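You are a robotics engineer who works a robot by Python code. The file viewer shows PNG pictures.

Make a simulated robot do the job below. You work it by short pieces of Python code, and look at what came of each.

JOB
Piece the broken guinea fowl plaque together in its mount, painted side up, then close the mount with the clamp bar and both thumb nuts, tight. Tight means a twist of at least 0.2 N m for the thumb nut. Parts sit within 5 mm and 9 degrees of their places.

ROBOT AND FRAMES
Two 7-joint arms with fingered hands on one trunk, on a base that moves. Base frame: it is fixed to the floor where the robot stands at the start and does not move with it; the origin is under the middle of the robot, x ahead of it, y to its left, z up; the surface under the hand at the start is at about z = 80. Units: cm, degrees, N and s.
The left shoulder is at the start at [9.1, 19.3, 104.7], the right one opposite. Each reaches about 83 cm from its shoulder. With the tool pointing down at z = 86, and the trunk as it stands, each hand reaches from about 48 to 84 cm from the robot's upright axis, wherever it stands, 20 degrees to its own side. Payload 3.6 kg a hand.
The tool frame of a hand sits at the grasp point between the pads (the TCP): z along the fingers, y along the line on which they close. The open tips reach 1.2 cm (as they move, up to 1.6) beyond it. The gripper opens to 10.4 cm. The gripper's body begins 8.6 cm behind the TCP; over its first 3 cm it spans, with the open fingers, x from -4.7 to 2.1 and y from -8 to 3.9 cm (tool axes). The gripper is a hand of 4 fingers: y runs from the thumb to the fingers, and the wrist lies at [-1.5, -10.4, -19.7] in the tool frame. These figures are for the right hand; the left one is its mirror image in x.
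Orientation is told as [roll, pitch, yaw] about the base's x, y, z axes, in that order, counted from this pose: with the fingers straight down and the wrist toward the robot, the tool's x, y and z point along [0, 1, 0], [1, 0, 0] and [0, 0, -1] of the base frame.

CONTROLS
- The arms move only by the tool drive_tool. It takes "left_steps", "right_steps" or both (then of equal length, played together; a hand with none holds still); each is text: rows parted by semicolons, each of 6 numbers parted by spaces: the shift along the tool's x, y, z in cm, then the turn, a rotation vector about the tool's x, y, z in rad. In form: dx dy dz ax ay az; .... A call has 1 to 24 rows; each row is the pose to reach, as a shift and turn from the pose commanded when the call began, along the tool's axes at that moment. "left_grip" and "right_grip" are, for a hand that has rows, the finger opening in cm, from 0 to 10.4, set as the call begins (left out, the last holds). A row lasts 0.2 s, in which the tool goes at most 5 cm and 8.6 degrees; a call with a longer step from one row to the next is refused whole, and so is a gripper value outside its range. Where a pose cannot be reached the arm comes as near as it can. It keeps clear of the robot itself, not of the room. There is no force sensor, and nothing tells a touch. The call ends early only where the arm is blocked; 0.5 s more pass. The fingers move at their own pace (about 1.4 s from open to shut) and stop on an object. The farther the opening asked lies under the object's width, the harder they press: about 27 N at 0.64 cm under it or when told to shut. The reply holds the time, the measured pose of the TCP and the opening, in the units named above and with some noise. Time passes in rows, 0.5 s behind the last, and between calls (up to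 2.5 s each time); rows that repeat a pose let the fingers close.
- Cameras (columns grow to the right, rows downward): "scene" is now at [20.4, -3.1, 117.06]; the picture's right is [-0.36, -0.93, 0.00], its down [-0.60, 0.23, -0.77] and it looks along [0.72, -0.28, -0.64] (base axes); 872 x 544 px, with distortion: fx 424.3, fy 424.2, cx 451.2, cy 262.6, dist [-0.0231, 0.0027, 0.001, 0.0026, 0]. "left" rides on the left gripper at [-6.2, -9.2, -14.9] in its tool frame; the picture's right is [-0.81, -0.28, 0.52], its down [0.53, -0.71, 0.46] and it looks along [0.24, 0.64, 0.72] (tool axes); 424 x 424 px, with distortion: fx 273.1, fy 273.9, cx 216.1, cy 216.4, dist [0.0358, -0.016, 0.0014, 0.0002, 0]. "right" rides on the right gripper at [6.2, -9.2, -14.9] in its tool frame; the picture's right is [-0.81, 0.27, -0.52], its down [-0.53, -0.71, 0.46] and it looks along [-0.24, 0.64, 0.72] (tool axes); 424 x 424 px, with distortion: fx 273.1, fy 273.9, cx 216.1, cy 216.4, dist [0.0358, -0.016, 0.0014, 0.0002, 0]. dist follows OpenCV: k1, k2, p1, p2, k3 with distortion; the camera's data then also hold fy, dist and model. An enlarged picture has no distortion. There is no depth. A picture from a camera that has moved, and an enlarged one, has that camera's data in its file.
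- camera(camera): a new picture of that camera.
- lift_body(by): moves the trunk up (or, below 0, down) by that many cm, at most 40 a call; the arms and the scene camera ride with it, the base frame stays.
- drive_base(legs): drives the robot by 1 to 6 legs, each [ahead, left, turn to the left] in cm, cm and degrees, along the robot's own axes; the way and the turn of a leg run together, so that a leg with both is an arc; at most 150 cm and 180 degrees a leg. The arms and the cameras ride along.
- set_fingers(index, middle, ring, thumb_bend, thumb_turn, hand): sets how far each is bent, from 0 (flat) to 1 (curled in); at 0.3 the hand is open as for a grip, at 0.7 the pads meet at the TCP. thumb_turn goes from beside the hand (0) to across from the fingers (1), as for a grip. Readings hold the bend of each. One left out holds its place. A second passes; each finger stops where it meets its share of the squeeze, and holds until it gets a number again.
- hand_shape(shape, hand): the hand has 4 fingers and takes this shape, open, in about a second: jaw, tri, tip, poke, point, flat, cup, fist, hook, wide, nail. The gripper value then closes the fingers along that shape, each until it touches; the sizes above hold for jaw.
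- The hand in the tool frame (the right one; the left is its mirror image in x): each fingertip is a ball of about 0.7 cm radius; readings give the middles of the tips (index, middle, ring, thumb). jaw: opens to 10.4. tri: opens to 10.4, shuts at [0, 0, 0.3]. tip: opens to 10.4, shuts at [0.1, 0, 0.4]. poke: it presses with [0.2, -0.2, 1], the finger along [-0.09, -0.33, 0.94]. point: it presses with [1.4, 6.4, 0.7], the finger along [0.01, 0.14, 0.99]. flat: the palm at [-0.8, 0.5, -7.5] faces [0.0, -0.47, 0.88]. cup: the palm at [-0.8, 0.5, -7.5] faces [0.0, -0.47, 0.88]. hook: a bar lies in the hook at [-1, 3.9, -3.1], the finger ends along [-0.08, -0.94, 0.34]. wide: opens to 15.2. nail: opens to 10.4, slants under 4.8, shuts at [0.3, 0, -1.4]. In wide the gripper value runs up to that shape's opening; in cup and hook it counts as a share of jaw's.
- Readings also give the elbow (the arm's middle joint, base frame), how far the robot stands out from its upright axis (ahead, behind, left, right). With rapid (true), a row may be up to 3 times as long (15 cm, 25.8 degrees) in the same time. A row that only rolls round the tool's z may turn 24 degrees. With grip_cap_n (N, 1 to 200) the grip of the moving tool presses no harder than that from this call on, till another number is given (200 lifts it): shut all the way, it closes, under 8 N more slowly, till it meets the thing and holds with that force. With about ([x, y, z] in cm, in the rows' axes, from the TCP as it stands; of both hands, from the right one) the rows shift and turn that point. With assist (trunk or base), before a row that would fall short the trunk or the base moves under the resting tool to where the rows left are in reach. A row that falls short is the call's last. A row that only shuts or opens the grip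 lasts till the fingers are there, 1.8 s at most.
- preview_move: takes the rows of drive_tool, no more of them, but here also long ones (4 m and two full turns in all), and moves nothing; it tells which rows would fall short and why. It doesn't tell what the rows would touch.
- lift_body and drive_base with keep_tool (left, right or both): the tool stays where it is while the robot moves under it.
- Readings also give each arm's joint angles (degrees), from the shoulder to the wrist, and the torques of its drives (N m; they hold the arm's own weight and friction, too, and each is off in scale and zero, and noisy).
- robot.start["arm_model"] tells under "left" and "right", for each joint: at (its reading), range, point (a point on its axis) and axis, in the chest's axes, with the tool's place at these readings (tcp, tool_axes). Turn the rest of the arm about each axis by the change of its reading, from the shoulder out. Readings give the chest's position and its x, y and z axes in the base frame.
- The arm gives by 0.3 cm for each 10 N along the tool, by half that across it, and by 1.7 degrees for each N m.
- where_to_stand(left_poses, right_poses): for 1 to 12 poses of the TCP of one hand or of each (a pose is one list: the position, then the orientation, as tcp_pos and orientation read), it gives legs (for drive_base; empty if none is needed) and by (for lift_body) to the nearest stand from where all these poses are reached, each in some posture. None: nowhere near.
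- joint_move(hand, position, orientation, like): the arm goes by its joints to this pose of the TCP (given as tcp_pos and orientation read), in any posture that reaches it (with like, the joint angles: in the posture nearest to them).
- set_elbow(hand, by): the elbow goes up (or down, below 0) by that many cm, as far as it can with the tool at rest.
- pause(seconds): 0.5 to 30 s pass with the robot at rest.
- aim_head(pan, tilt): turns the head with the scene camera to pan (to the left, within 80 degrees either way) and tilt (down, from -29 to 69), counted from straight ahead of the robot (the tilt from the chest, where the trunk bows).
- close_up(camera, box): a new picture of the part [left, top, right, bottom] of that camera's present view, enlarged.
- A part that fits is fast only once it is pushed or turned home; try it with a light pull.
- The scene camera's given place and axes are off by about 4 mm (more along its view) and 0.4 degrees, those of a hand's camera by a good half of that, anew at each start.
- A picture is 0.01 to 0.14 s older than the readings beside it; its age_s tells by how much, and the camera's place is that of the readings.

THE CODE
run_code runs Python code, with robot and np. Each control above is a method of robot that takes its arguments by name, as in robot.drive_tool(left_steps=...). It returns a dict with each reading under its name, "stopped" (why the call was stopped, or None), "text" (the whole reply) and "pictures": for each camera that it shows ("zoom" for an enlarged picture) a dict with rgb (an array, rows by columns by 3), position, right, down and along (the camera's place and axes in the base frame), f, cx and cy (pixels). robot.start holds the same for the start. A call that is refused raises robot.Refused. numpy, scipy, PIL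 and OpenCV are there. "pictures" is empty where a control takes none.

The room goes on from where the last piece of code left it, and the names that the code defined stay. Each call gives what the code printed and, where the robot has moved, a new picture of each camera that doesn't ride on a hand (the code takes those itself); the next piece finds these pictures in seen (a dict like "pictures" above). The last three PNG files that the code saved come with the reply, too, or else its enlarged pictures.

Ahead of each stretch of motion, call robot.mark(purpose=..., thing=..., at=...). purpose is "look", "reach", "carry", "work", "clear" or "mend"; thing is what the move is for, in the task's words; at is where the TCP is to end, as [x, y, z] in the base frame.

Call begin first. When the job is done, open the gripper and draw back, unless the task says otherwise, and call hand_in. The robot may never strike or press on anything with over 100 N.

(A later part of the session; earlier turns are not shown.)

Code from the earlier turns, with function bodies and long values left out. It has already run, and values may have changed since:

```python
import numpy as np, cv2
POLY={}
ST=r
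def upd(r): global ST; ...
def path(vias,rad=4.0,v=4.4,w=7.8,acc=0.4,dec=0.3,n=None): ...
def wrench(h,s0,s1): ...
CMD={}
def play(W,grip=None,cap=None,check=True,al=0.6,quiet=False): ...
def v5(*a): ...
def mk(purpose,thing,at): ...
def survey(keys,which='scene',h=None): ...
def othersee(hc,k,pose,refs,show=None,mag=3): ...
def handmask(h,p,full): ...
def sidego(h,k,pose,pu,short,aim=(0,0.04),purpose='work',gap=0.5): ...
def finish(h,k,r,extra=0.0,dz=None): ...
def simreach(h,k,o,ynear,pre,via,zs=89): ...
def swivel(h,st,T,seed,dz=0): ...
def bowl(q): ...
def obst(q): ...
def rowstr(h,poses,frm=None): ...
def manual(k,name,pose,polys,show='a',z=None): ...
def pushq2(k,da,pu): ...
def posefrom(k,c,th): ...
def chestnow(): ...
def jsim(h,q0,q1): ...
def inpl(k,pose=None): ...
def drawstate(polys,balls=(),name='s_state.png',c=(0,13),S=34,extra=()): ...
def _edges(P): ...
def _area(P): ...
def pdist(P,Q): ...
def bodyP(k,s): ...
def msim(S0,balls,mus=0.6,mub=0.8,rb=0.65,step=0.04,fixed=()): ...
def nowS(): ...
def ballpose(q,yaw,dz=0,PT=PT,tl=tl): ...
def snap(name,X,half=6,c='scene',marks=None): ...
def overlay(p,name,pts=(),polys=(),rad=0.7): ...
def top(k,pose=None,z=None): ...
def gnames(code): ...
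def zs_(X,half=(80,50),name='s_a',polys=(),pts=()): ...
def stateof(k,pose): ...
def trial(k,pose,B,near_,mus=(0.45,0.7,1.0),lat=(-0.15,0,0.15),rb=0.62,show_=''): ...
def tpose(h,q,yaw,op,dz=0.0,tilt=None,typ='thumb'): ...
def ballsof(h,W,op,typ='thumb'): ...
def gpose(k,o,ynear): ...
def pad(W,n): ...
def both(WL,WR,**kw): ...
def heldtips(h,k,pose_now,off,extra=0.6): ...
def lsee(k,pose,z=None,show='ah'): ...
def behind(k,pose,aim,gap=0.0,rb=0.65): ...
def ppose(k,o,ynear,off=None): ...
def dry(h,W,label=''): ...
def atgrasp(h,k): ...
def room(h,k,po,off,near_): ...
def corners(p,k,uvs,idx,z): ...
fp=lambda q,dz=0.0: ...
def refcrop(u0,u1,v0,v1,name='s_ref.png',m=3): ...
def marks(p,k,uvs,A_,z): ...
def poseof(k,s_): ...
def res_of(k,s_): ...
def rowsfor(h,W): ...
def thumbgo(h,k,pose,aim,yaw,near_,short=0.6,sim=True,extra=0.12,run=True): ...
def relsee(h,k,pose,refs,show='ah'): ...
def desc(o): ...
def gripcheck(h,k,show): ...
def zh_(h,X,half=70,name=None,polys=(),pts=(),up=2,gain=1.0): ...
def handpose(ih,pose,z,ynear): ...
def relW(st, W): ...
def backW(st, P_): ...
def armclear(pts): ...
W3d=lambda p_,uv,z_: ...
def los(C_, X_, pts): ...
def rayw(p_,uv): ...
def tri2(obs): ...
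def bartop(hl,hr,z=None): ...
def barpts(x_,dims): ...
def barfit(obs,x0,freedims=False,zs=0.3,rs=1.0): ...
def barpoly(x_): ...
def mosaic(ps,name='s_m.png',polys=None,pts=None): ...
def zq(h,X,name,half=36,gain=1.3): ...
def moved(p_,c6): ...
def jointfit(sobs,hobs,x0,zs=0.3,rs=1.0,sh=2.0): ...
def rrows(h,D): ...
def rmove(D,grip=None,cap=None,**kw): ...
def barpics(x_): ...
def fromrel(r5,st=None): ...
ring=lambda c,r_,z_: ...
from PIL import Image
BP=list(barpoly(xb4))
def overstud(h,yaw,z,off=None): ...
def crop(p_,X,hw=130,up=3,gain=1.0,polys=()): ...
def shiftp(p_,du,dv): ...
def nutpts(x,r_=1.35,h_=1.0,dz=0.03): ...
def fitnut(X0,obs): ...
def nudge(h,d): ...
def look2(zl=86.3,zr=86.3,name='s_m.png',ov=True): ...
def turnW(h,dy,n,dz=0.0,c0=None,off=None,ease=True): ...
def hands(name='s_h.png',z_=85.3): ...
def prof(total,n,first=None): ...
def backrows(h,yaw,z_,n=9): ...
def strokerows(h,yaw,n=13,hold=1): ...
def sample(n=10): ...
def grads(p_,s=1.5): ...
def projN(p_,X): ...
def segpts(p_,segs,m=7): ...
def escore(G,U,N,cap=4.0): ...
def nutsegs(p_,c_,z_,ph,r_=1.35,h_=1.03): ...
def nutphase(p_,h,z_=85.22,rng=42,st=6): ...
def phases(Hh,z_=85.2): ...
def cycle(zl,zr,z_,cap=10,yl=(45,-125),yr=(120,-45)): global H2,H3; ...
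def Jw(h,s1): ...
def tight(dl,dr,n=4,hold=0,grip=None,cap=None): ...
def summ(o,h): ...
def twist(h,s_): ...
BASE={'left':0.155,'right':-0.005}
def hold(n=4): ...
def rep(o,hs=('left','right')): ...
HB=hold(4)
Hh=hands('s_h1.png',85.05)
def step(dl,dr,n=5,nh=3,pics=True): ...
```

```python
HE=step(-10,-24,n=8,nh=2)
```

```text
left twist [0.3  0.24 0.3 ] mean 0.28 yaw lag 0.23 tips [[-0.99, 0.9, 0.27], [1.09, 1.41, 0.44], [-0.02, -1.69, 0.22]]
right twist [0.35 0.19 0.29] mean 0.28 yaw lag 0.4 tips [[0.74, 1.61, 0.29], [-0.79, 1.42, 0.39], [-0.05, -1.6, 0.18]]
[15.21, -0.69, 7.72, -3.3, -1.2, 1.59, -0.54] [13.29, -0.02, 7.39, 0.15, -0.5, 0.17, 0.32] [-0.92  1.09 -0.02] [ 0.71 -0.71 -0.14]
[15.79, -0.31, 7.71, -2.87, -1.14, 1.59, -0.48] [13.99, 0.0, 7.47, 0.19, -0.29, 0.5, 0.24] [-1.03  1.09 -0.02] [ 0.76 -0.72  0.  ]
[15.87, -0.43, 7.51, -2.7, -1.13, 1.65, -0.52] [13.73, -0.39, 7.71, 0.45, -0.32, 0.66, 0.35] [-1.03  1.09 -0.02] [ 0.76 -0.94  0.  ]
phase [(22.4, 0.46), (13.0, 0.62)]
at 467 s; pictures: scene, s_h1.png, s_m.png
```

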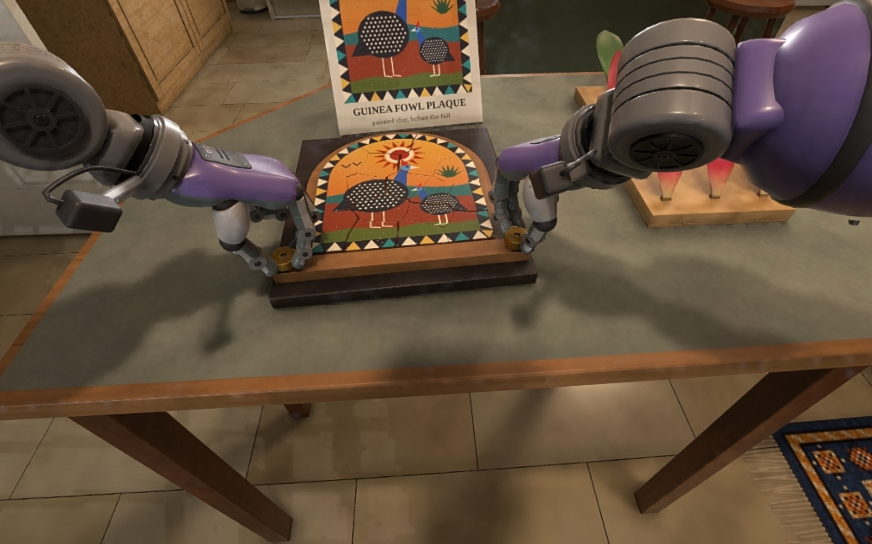

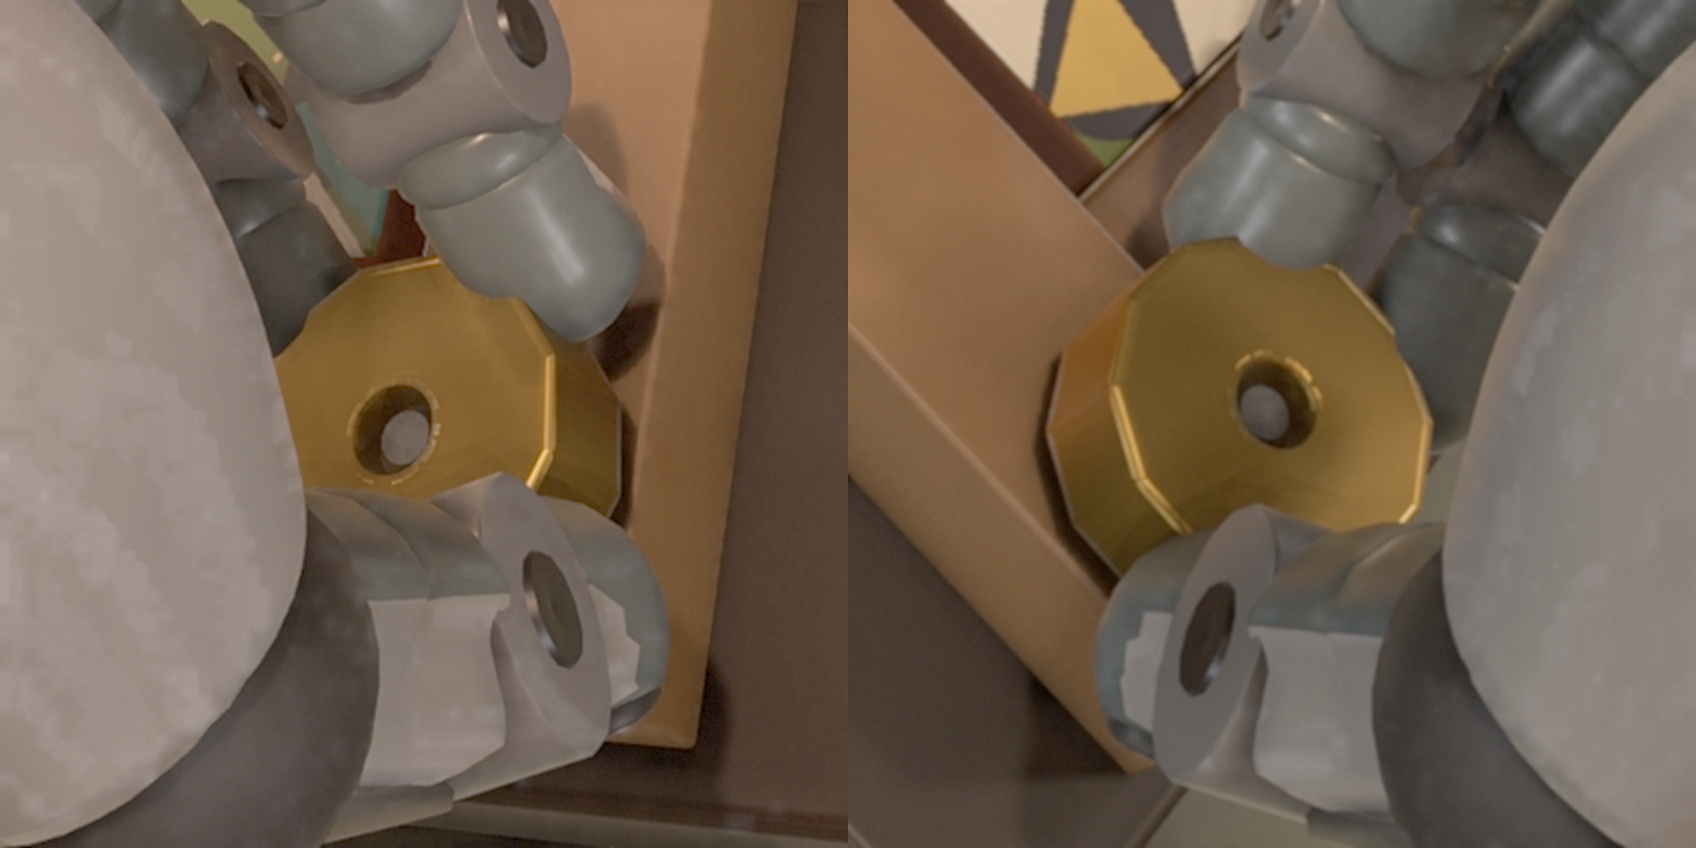

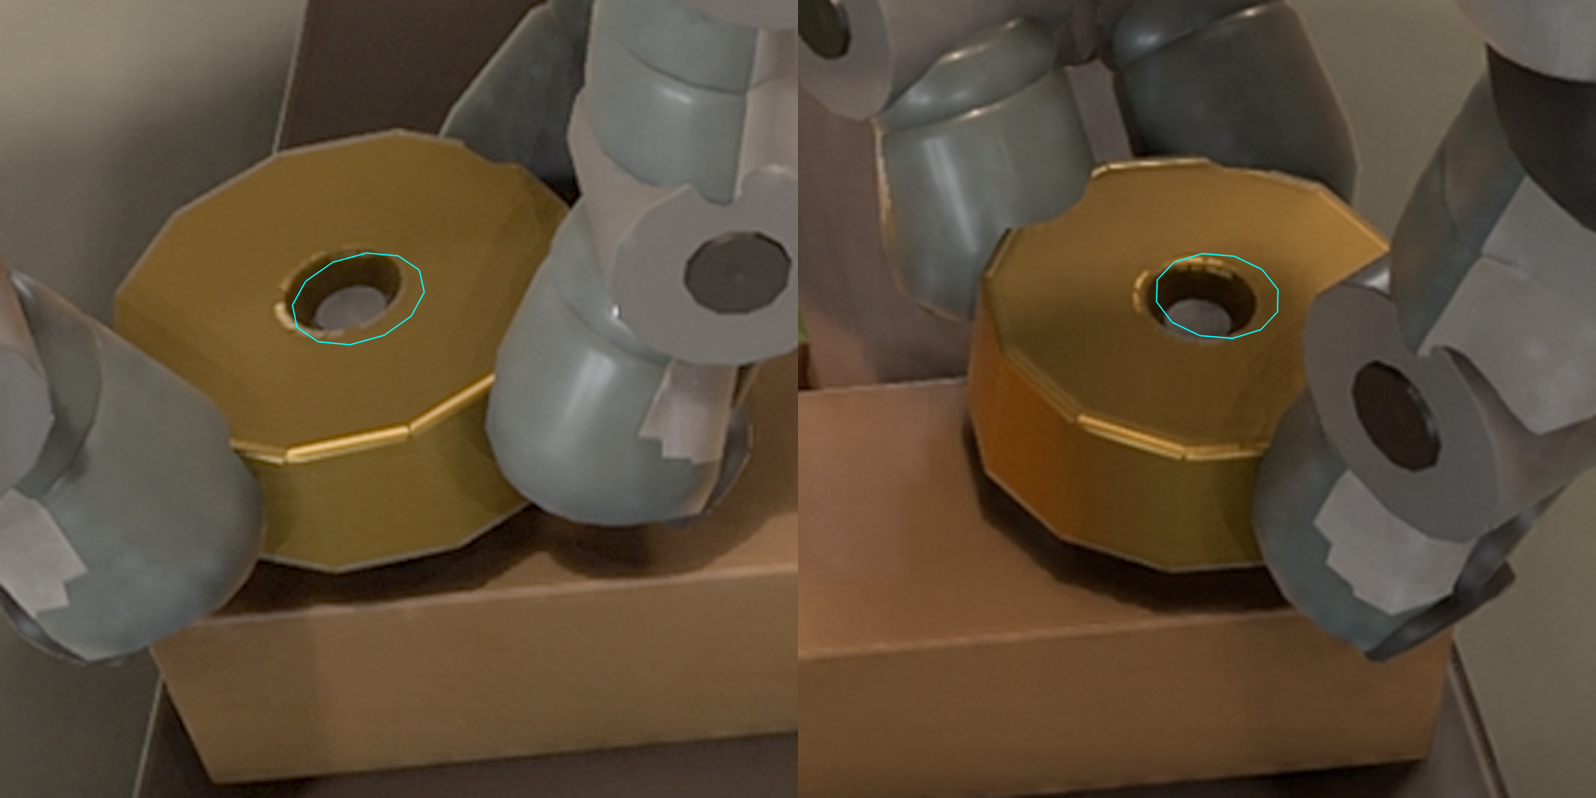

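```python
mk('clear','thumb nuts',CMD['right'][:3])
r=both(np.array([CMD['left']]),np.array([CMD['right']]),al=0,grip={'left':4.0,'right':4.0})
HF=hold(4);rep(HF)
for s_ in HF: print(s_['left_joint torques'],s_['right_joint torques'])
Hh=hands('s_h1.png',85.05);print('phase',phases(Hh,85.05));look2(85.03,85.03)
```

```text
t=468.1 left rows 1 at [ 59.91 -10.45  84.99 -60.     0.1 ] err [-0.08  0.07  0.07  0.    0.1 ] open 4.17
t=468.1 right rows 1 at [ 59.72 -35.62  84.98  17.9   -0.3 ] err [ 0.15 -0.12  0.11 -0.1  -0.3 ] open 4.16
left twist [-0.04 -0.04 -0.02 -0.03 -0.11] mean -0.05 yaw lag 0.0 tips [[-0.86, 2.71, 0.39], [0.91, 2.66, 0.39], [0.01, -2.79, 0.36]]
right twist [-0.04 -0.02 -0.04 -0.   -0.04] mean -0.03 yaw lag -0.1 tips [[0.88, 2.7, 0.4], [-0.92, 2.63, 0.36], [0.01, -2.89, 0.33]]
[14.51, -1.15, 6.95, -0.03, 0.14, 0.65, -0.04] [13.44, 0.05, 7.07, 0.17, -0.49, 0.32, 0.0]
[14.23, -0.56, 6.37, -0.04, 0.08, 0.7, -0.05] [13.48, 0.28, 7.0, 0.23, -0.47, 0.32, 0.02]
[13.71, -0.47, 6.93, -0.19, 0.14, 0.66, -0.05] [13.36, -0.04, 7.12, -0.03, -0.49, 0.34, 0.0]
[13.94, -1.01, 6.99, 0.32, 0.09, 0.6, -0.06] [13.32, -0.16, 7.11, 0.12, -0.49, 0.36, 0.04]
[13.98, -0.78, 6.87, -0.01, 0.03, 0.66, -0.01] [13.28, -0.15, 7.27, 0.11, -0.49, 0.33, 0.0]
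phase [(23.4, 0.76), (13.2, 0.79)]
at 470 s; pictures: scene, s_h1.png, s_m.png
```

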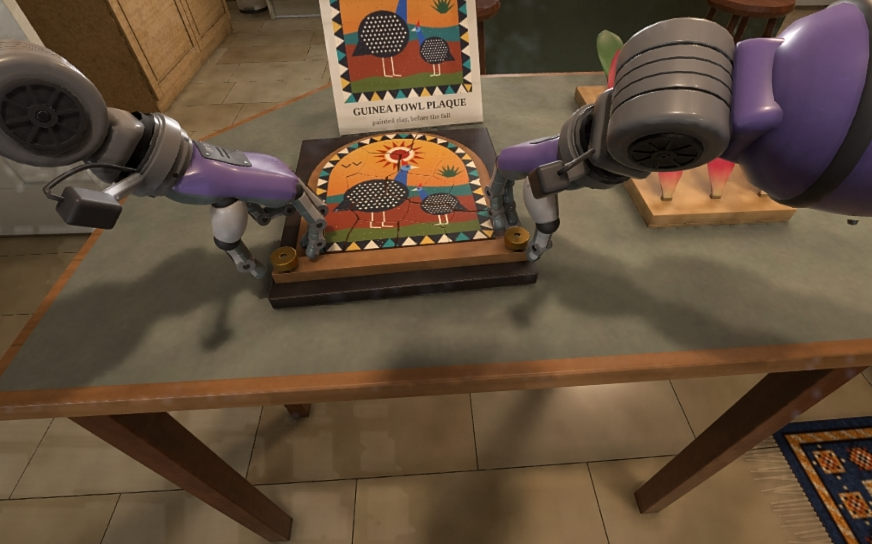

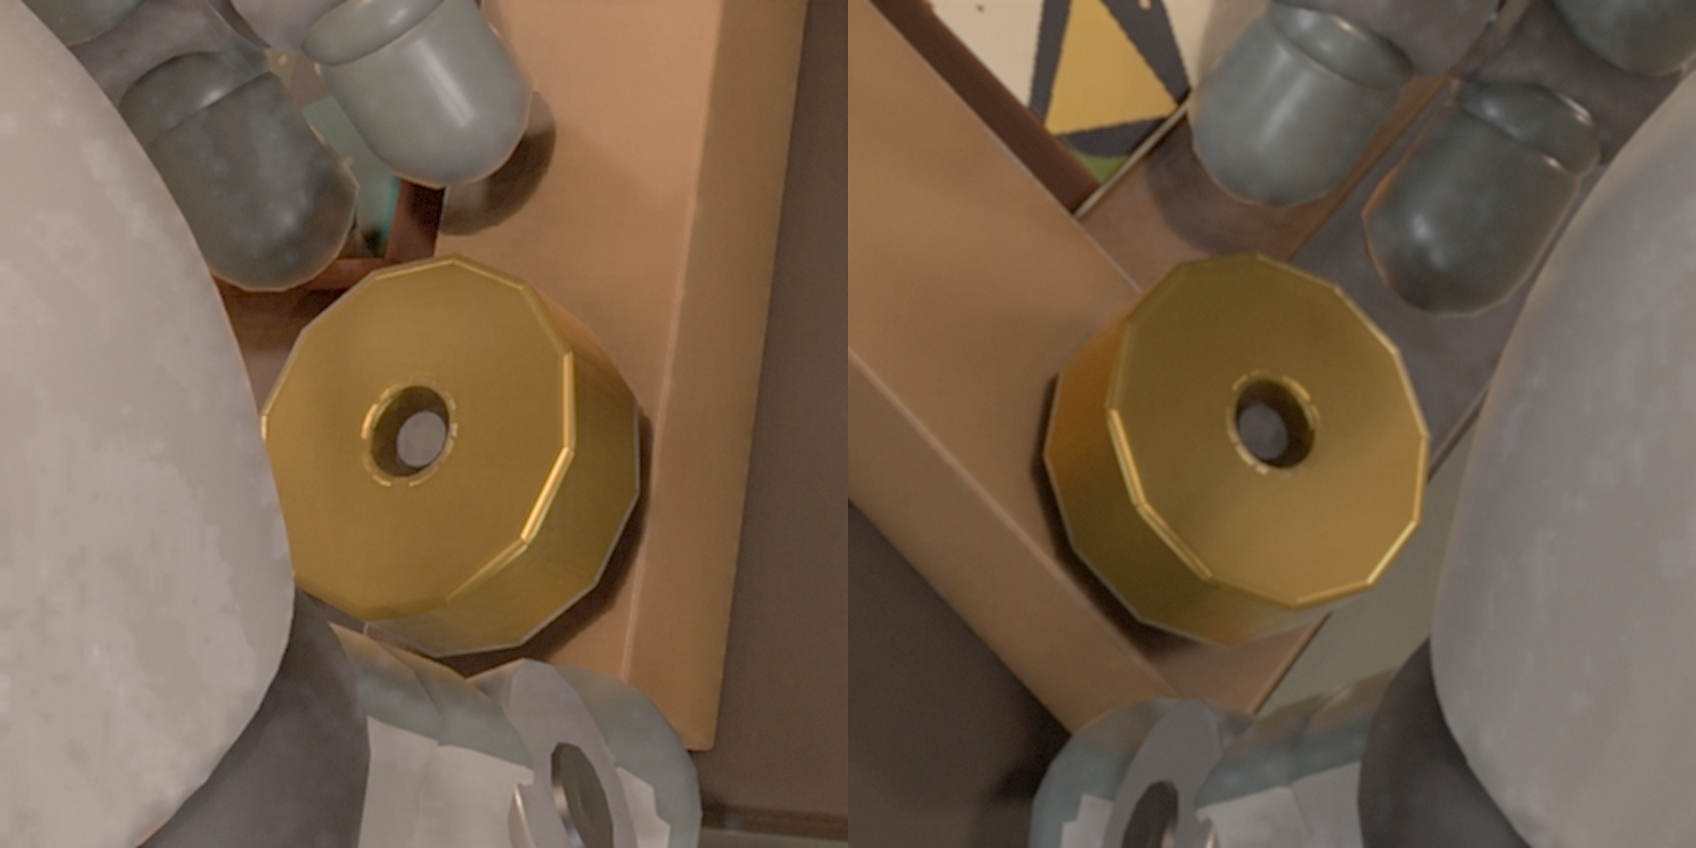

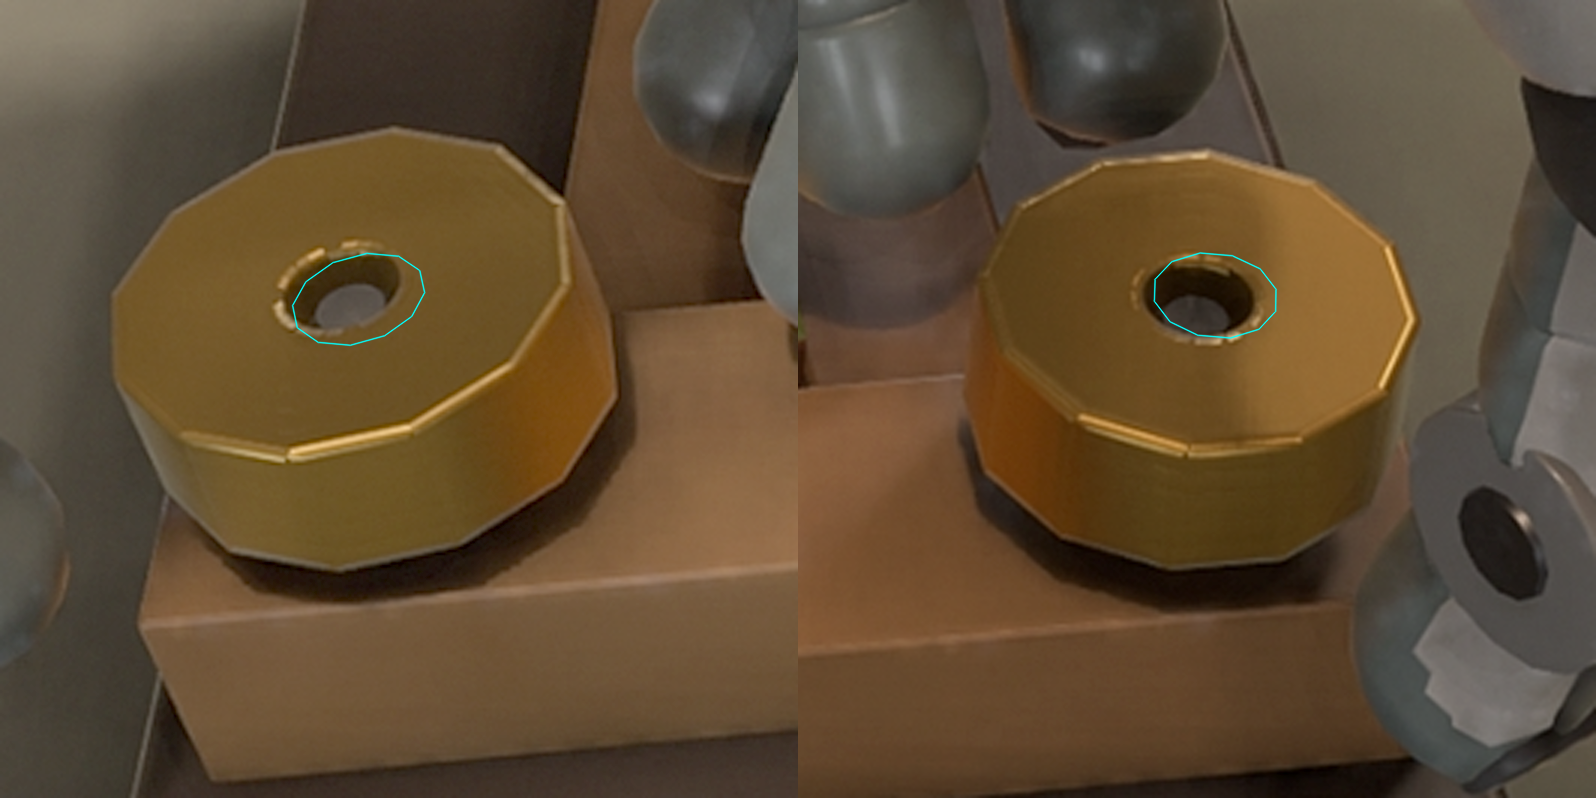

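```python
def meanstate(o):
    s_=dict(o[-1])
    for h in ('left','right'): s_[h+'_joint torques']=np.mean([x_[h+'_joint torques'] for x_ in o],0)
    return s_
for h in ('left','right'): print(h,'force on hand while twisting',wrench(h,meanstate(HF),meanstate(HE)).round(1))
sL,sR=CMD['left'],CMD['right']
WL=path([sL,sL+[0,0,5,0,0],v5(52,2,99,-25)],rad=3);WR=path([sR,sR+[0,0,5,0,0],v5(52,-46,99,20)],rad=3,n=len(WL))
dry('left',WL,'L');dry('right',WR,'R');print(np.round(WL,1),np.round(WR,1))
```

```text
left force on hand while twisting [-8.9 -0.4  1.5]
right force on hand while twisting [ 0.6 -0.8 -0.8]
L rows 8 max err 0.0 at 0 max joint step 9.0 end [144.0, 80.0, -84.0, 127.0, 93.0, -74.0, 25.0] {}
R rows 8 max err 0.0 at 4 max joint step 5.0 end [138.0, 77.0, -77.0, 129.0, 89.0, -77.0, 34.0] {}
[[ 60.  -10.5  86.5 -60.    0. ]
 [ 59.7 -10.   89.6 -58.5   0. ]
 [ 58.1  -7.6  92.  -51.9   0. ]
 [ 56.5  -5.1  93.9 -44.8   0. ]
 [ 54.9  -2.6  95.7 -37.8   0. ]
 [ 53.5  -0.3  97.3 -31.4   0. ]
 [ 52.5   1.2  98.4 -27.1   0. ]
 [ 52.    2.   99.  -25.    0. ]] [[ 59.6 -35.5  86.2  18.    0. ]
 [ 59.4 -35.8  88.9  18.1   0. ]
 [ 58.2 -37.4  91.6  18.4   0. ]
 [ 56.5 -39.7  93.5  18.8   0. ]
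 [ 54.9 -41.9  95.5  19.2   0. ]
 [ 53.5 -44.   97.2  19.6   0. ]
 [ 52.5 -45.3  98.4  19.9   0. ]
 [ 52.  -46.   99.   20.    0. ]]
at 470 s; pictures: none, as the robot has not moved
```

```python
mk('clear','thumb nuts',WR[-1][:3]);r=both(WL,WR,al=0,grip={'left':7.0,'right':7.0})
res=survey('OKMJPGNHDCEFIBALQ')
pz=zs_(np.array([70,-23,83.5]),half=(160,100),name='s_all')
```

```text
t=472.3 left rows 8 at [ 51.88   2.11  98.85 -25.1    0.1 ] err [-0.12  0.11 -0.15 -0.1   0.1 ] open 6.88
t=472.3 right rows 8 at [ 51.97 -45.97  99.11  20.2   -0.3 ] err [-0.03  0.03  0.11  0.2  -0.3 ] open 6.69
Traceback (most recent call last):
  File "code283", line 2, in <module>
    res=survey('OKMJPGNHDCEFIBALQ')
  File "code61", line 5, in survey
    with contextlib.redirect_stdout(io.StringIO()): r=scenesee(j,PLACED.get(j,MOUNT),ZM,mag=5,sig=(0.21,0.1,0.05))
                                                      ~~~~~~~~^^^^^^^^^^^^^^^^^^^^^^^^^^^^^^^^^^^^^^^^^^^^^^^^^^^^
  File "code45", line 21, in scenesee
    NP[0]+=1;n=f's_{NP[0]}';cam(n+'f','scene');zoomat(n,[*p2w(pose,CEN[k]),z],base=PC(n+'f'),mag=mag)
                                                                   ~~~^^^
KeyError: 'O'
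at 472 s; pictures: scene
```

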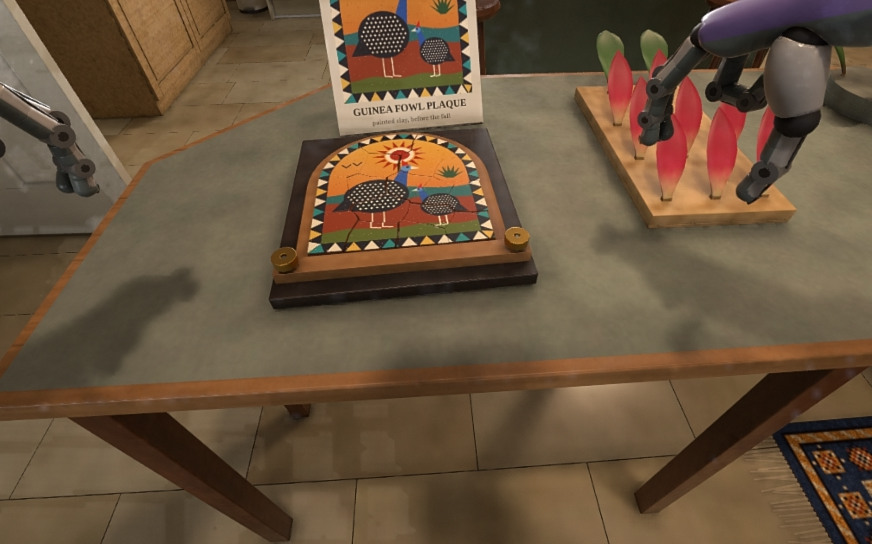

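```python
def centroid(Pn):
    x_,y_=Pn[:,0],Pn[:,1];x2,y2=np.roll(x_,-1),np.roll(y_,-1);cr_=x_*y2-x2*y_;return np.array([((x_+x2)*cr_).sum(),((y_+y2)*cr_).sum()])/(3*cr_.sum())
CEN={k_:centroid(v_) for k_,v_ in POLY.items()}
res=survey('OKMJPGNHDCEFIBALQ')
pz=zs_(np.array([69,-23,83.5]),half=(160,100),name='s_all')
pa=zs_(np.array([60,-23,83.5]),half=(150,94),name='s_bar',polys=BP)
Image.open('s_all.png').save('s_all.png')
```

```text
O [-0.12  0.17  0.27] (0.97,1.00); K [0.01 0.18 0.29] (0.97,1.00); M [-0.15  0.18 -0.39] (0.98,1.00); J [-0.26  0.06 -0.66] (0.95,1.00); P [-0.17  0.06  1.16] (0.99,1.00); G [0.09 0.21 0.45] (0.98,1.00); N [0.04 0.25 0.69] (0.98,1.00); H [0.05 0.19 0.55] (0.99,1.00); D [0.05 0.29 1.22] (0.99,1.00); C [-0.19  0.25 -0.3 ] (0.99,1.00); E [0.01 0.08 0.29] (0.99,1.00); F [-0.01  0.29  0.8 ] (0.99,1.00); I [-0.03  0.07  0.82] (0.99,1.00); B [-0.23  0.31 -0.37] (0.99,1.00); A [-0.18  0.12 -0.3 ] (1.00,1.00); L [-0.07  0.1   0.72] (0.99,1.00); Q [-0.01  0.07 -0.87] (0.99,1.00);
at 472 s; pictures: s_bar.png, s_all.png
```

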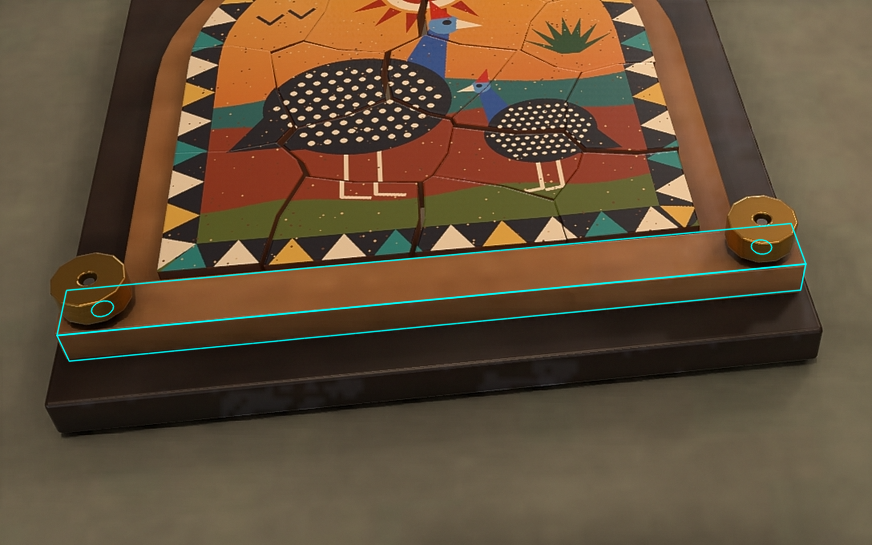

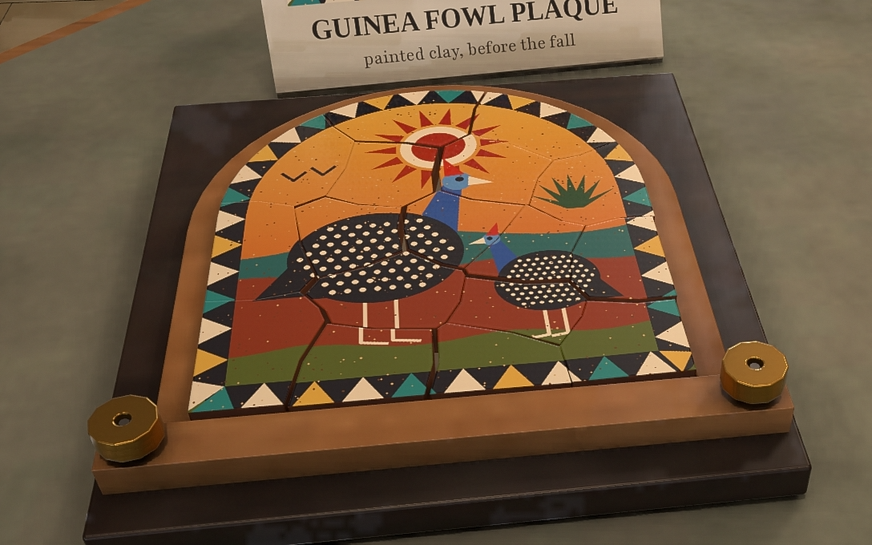

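Request:
hand_in()

```text
Handed in.
```

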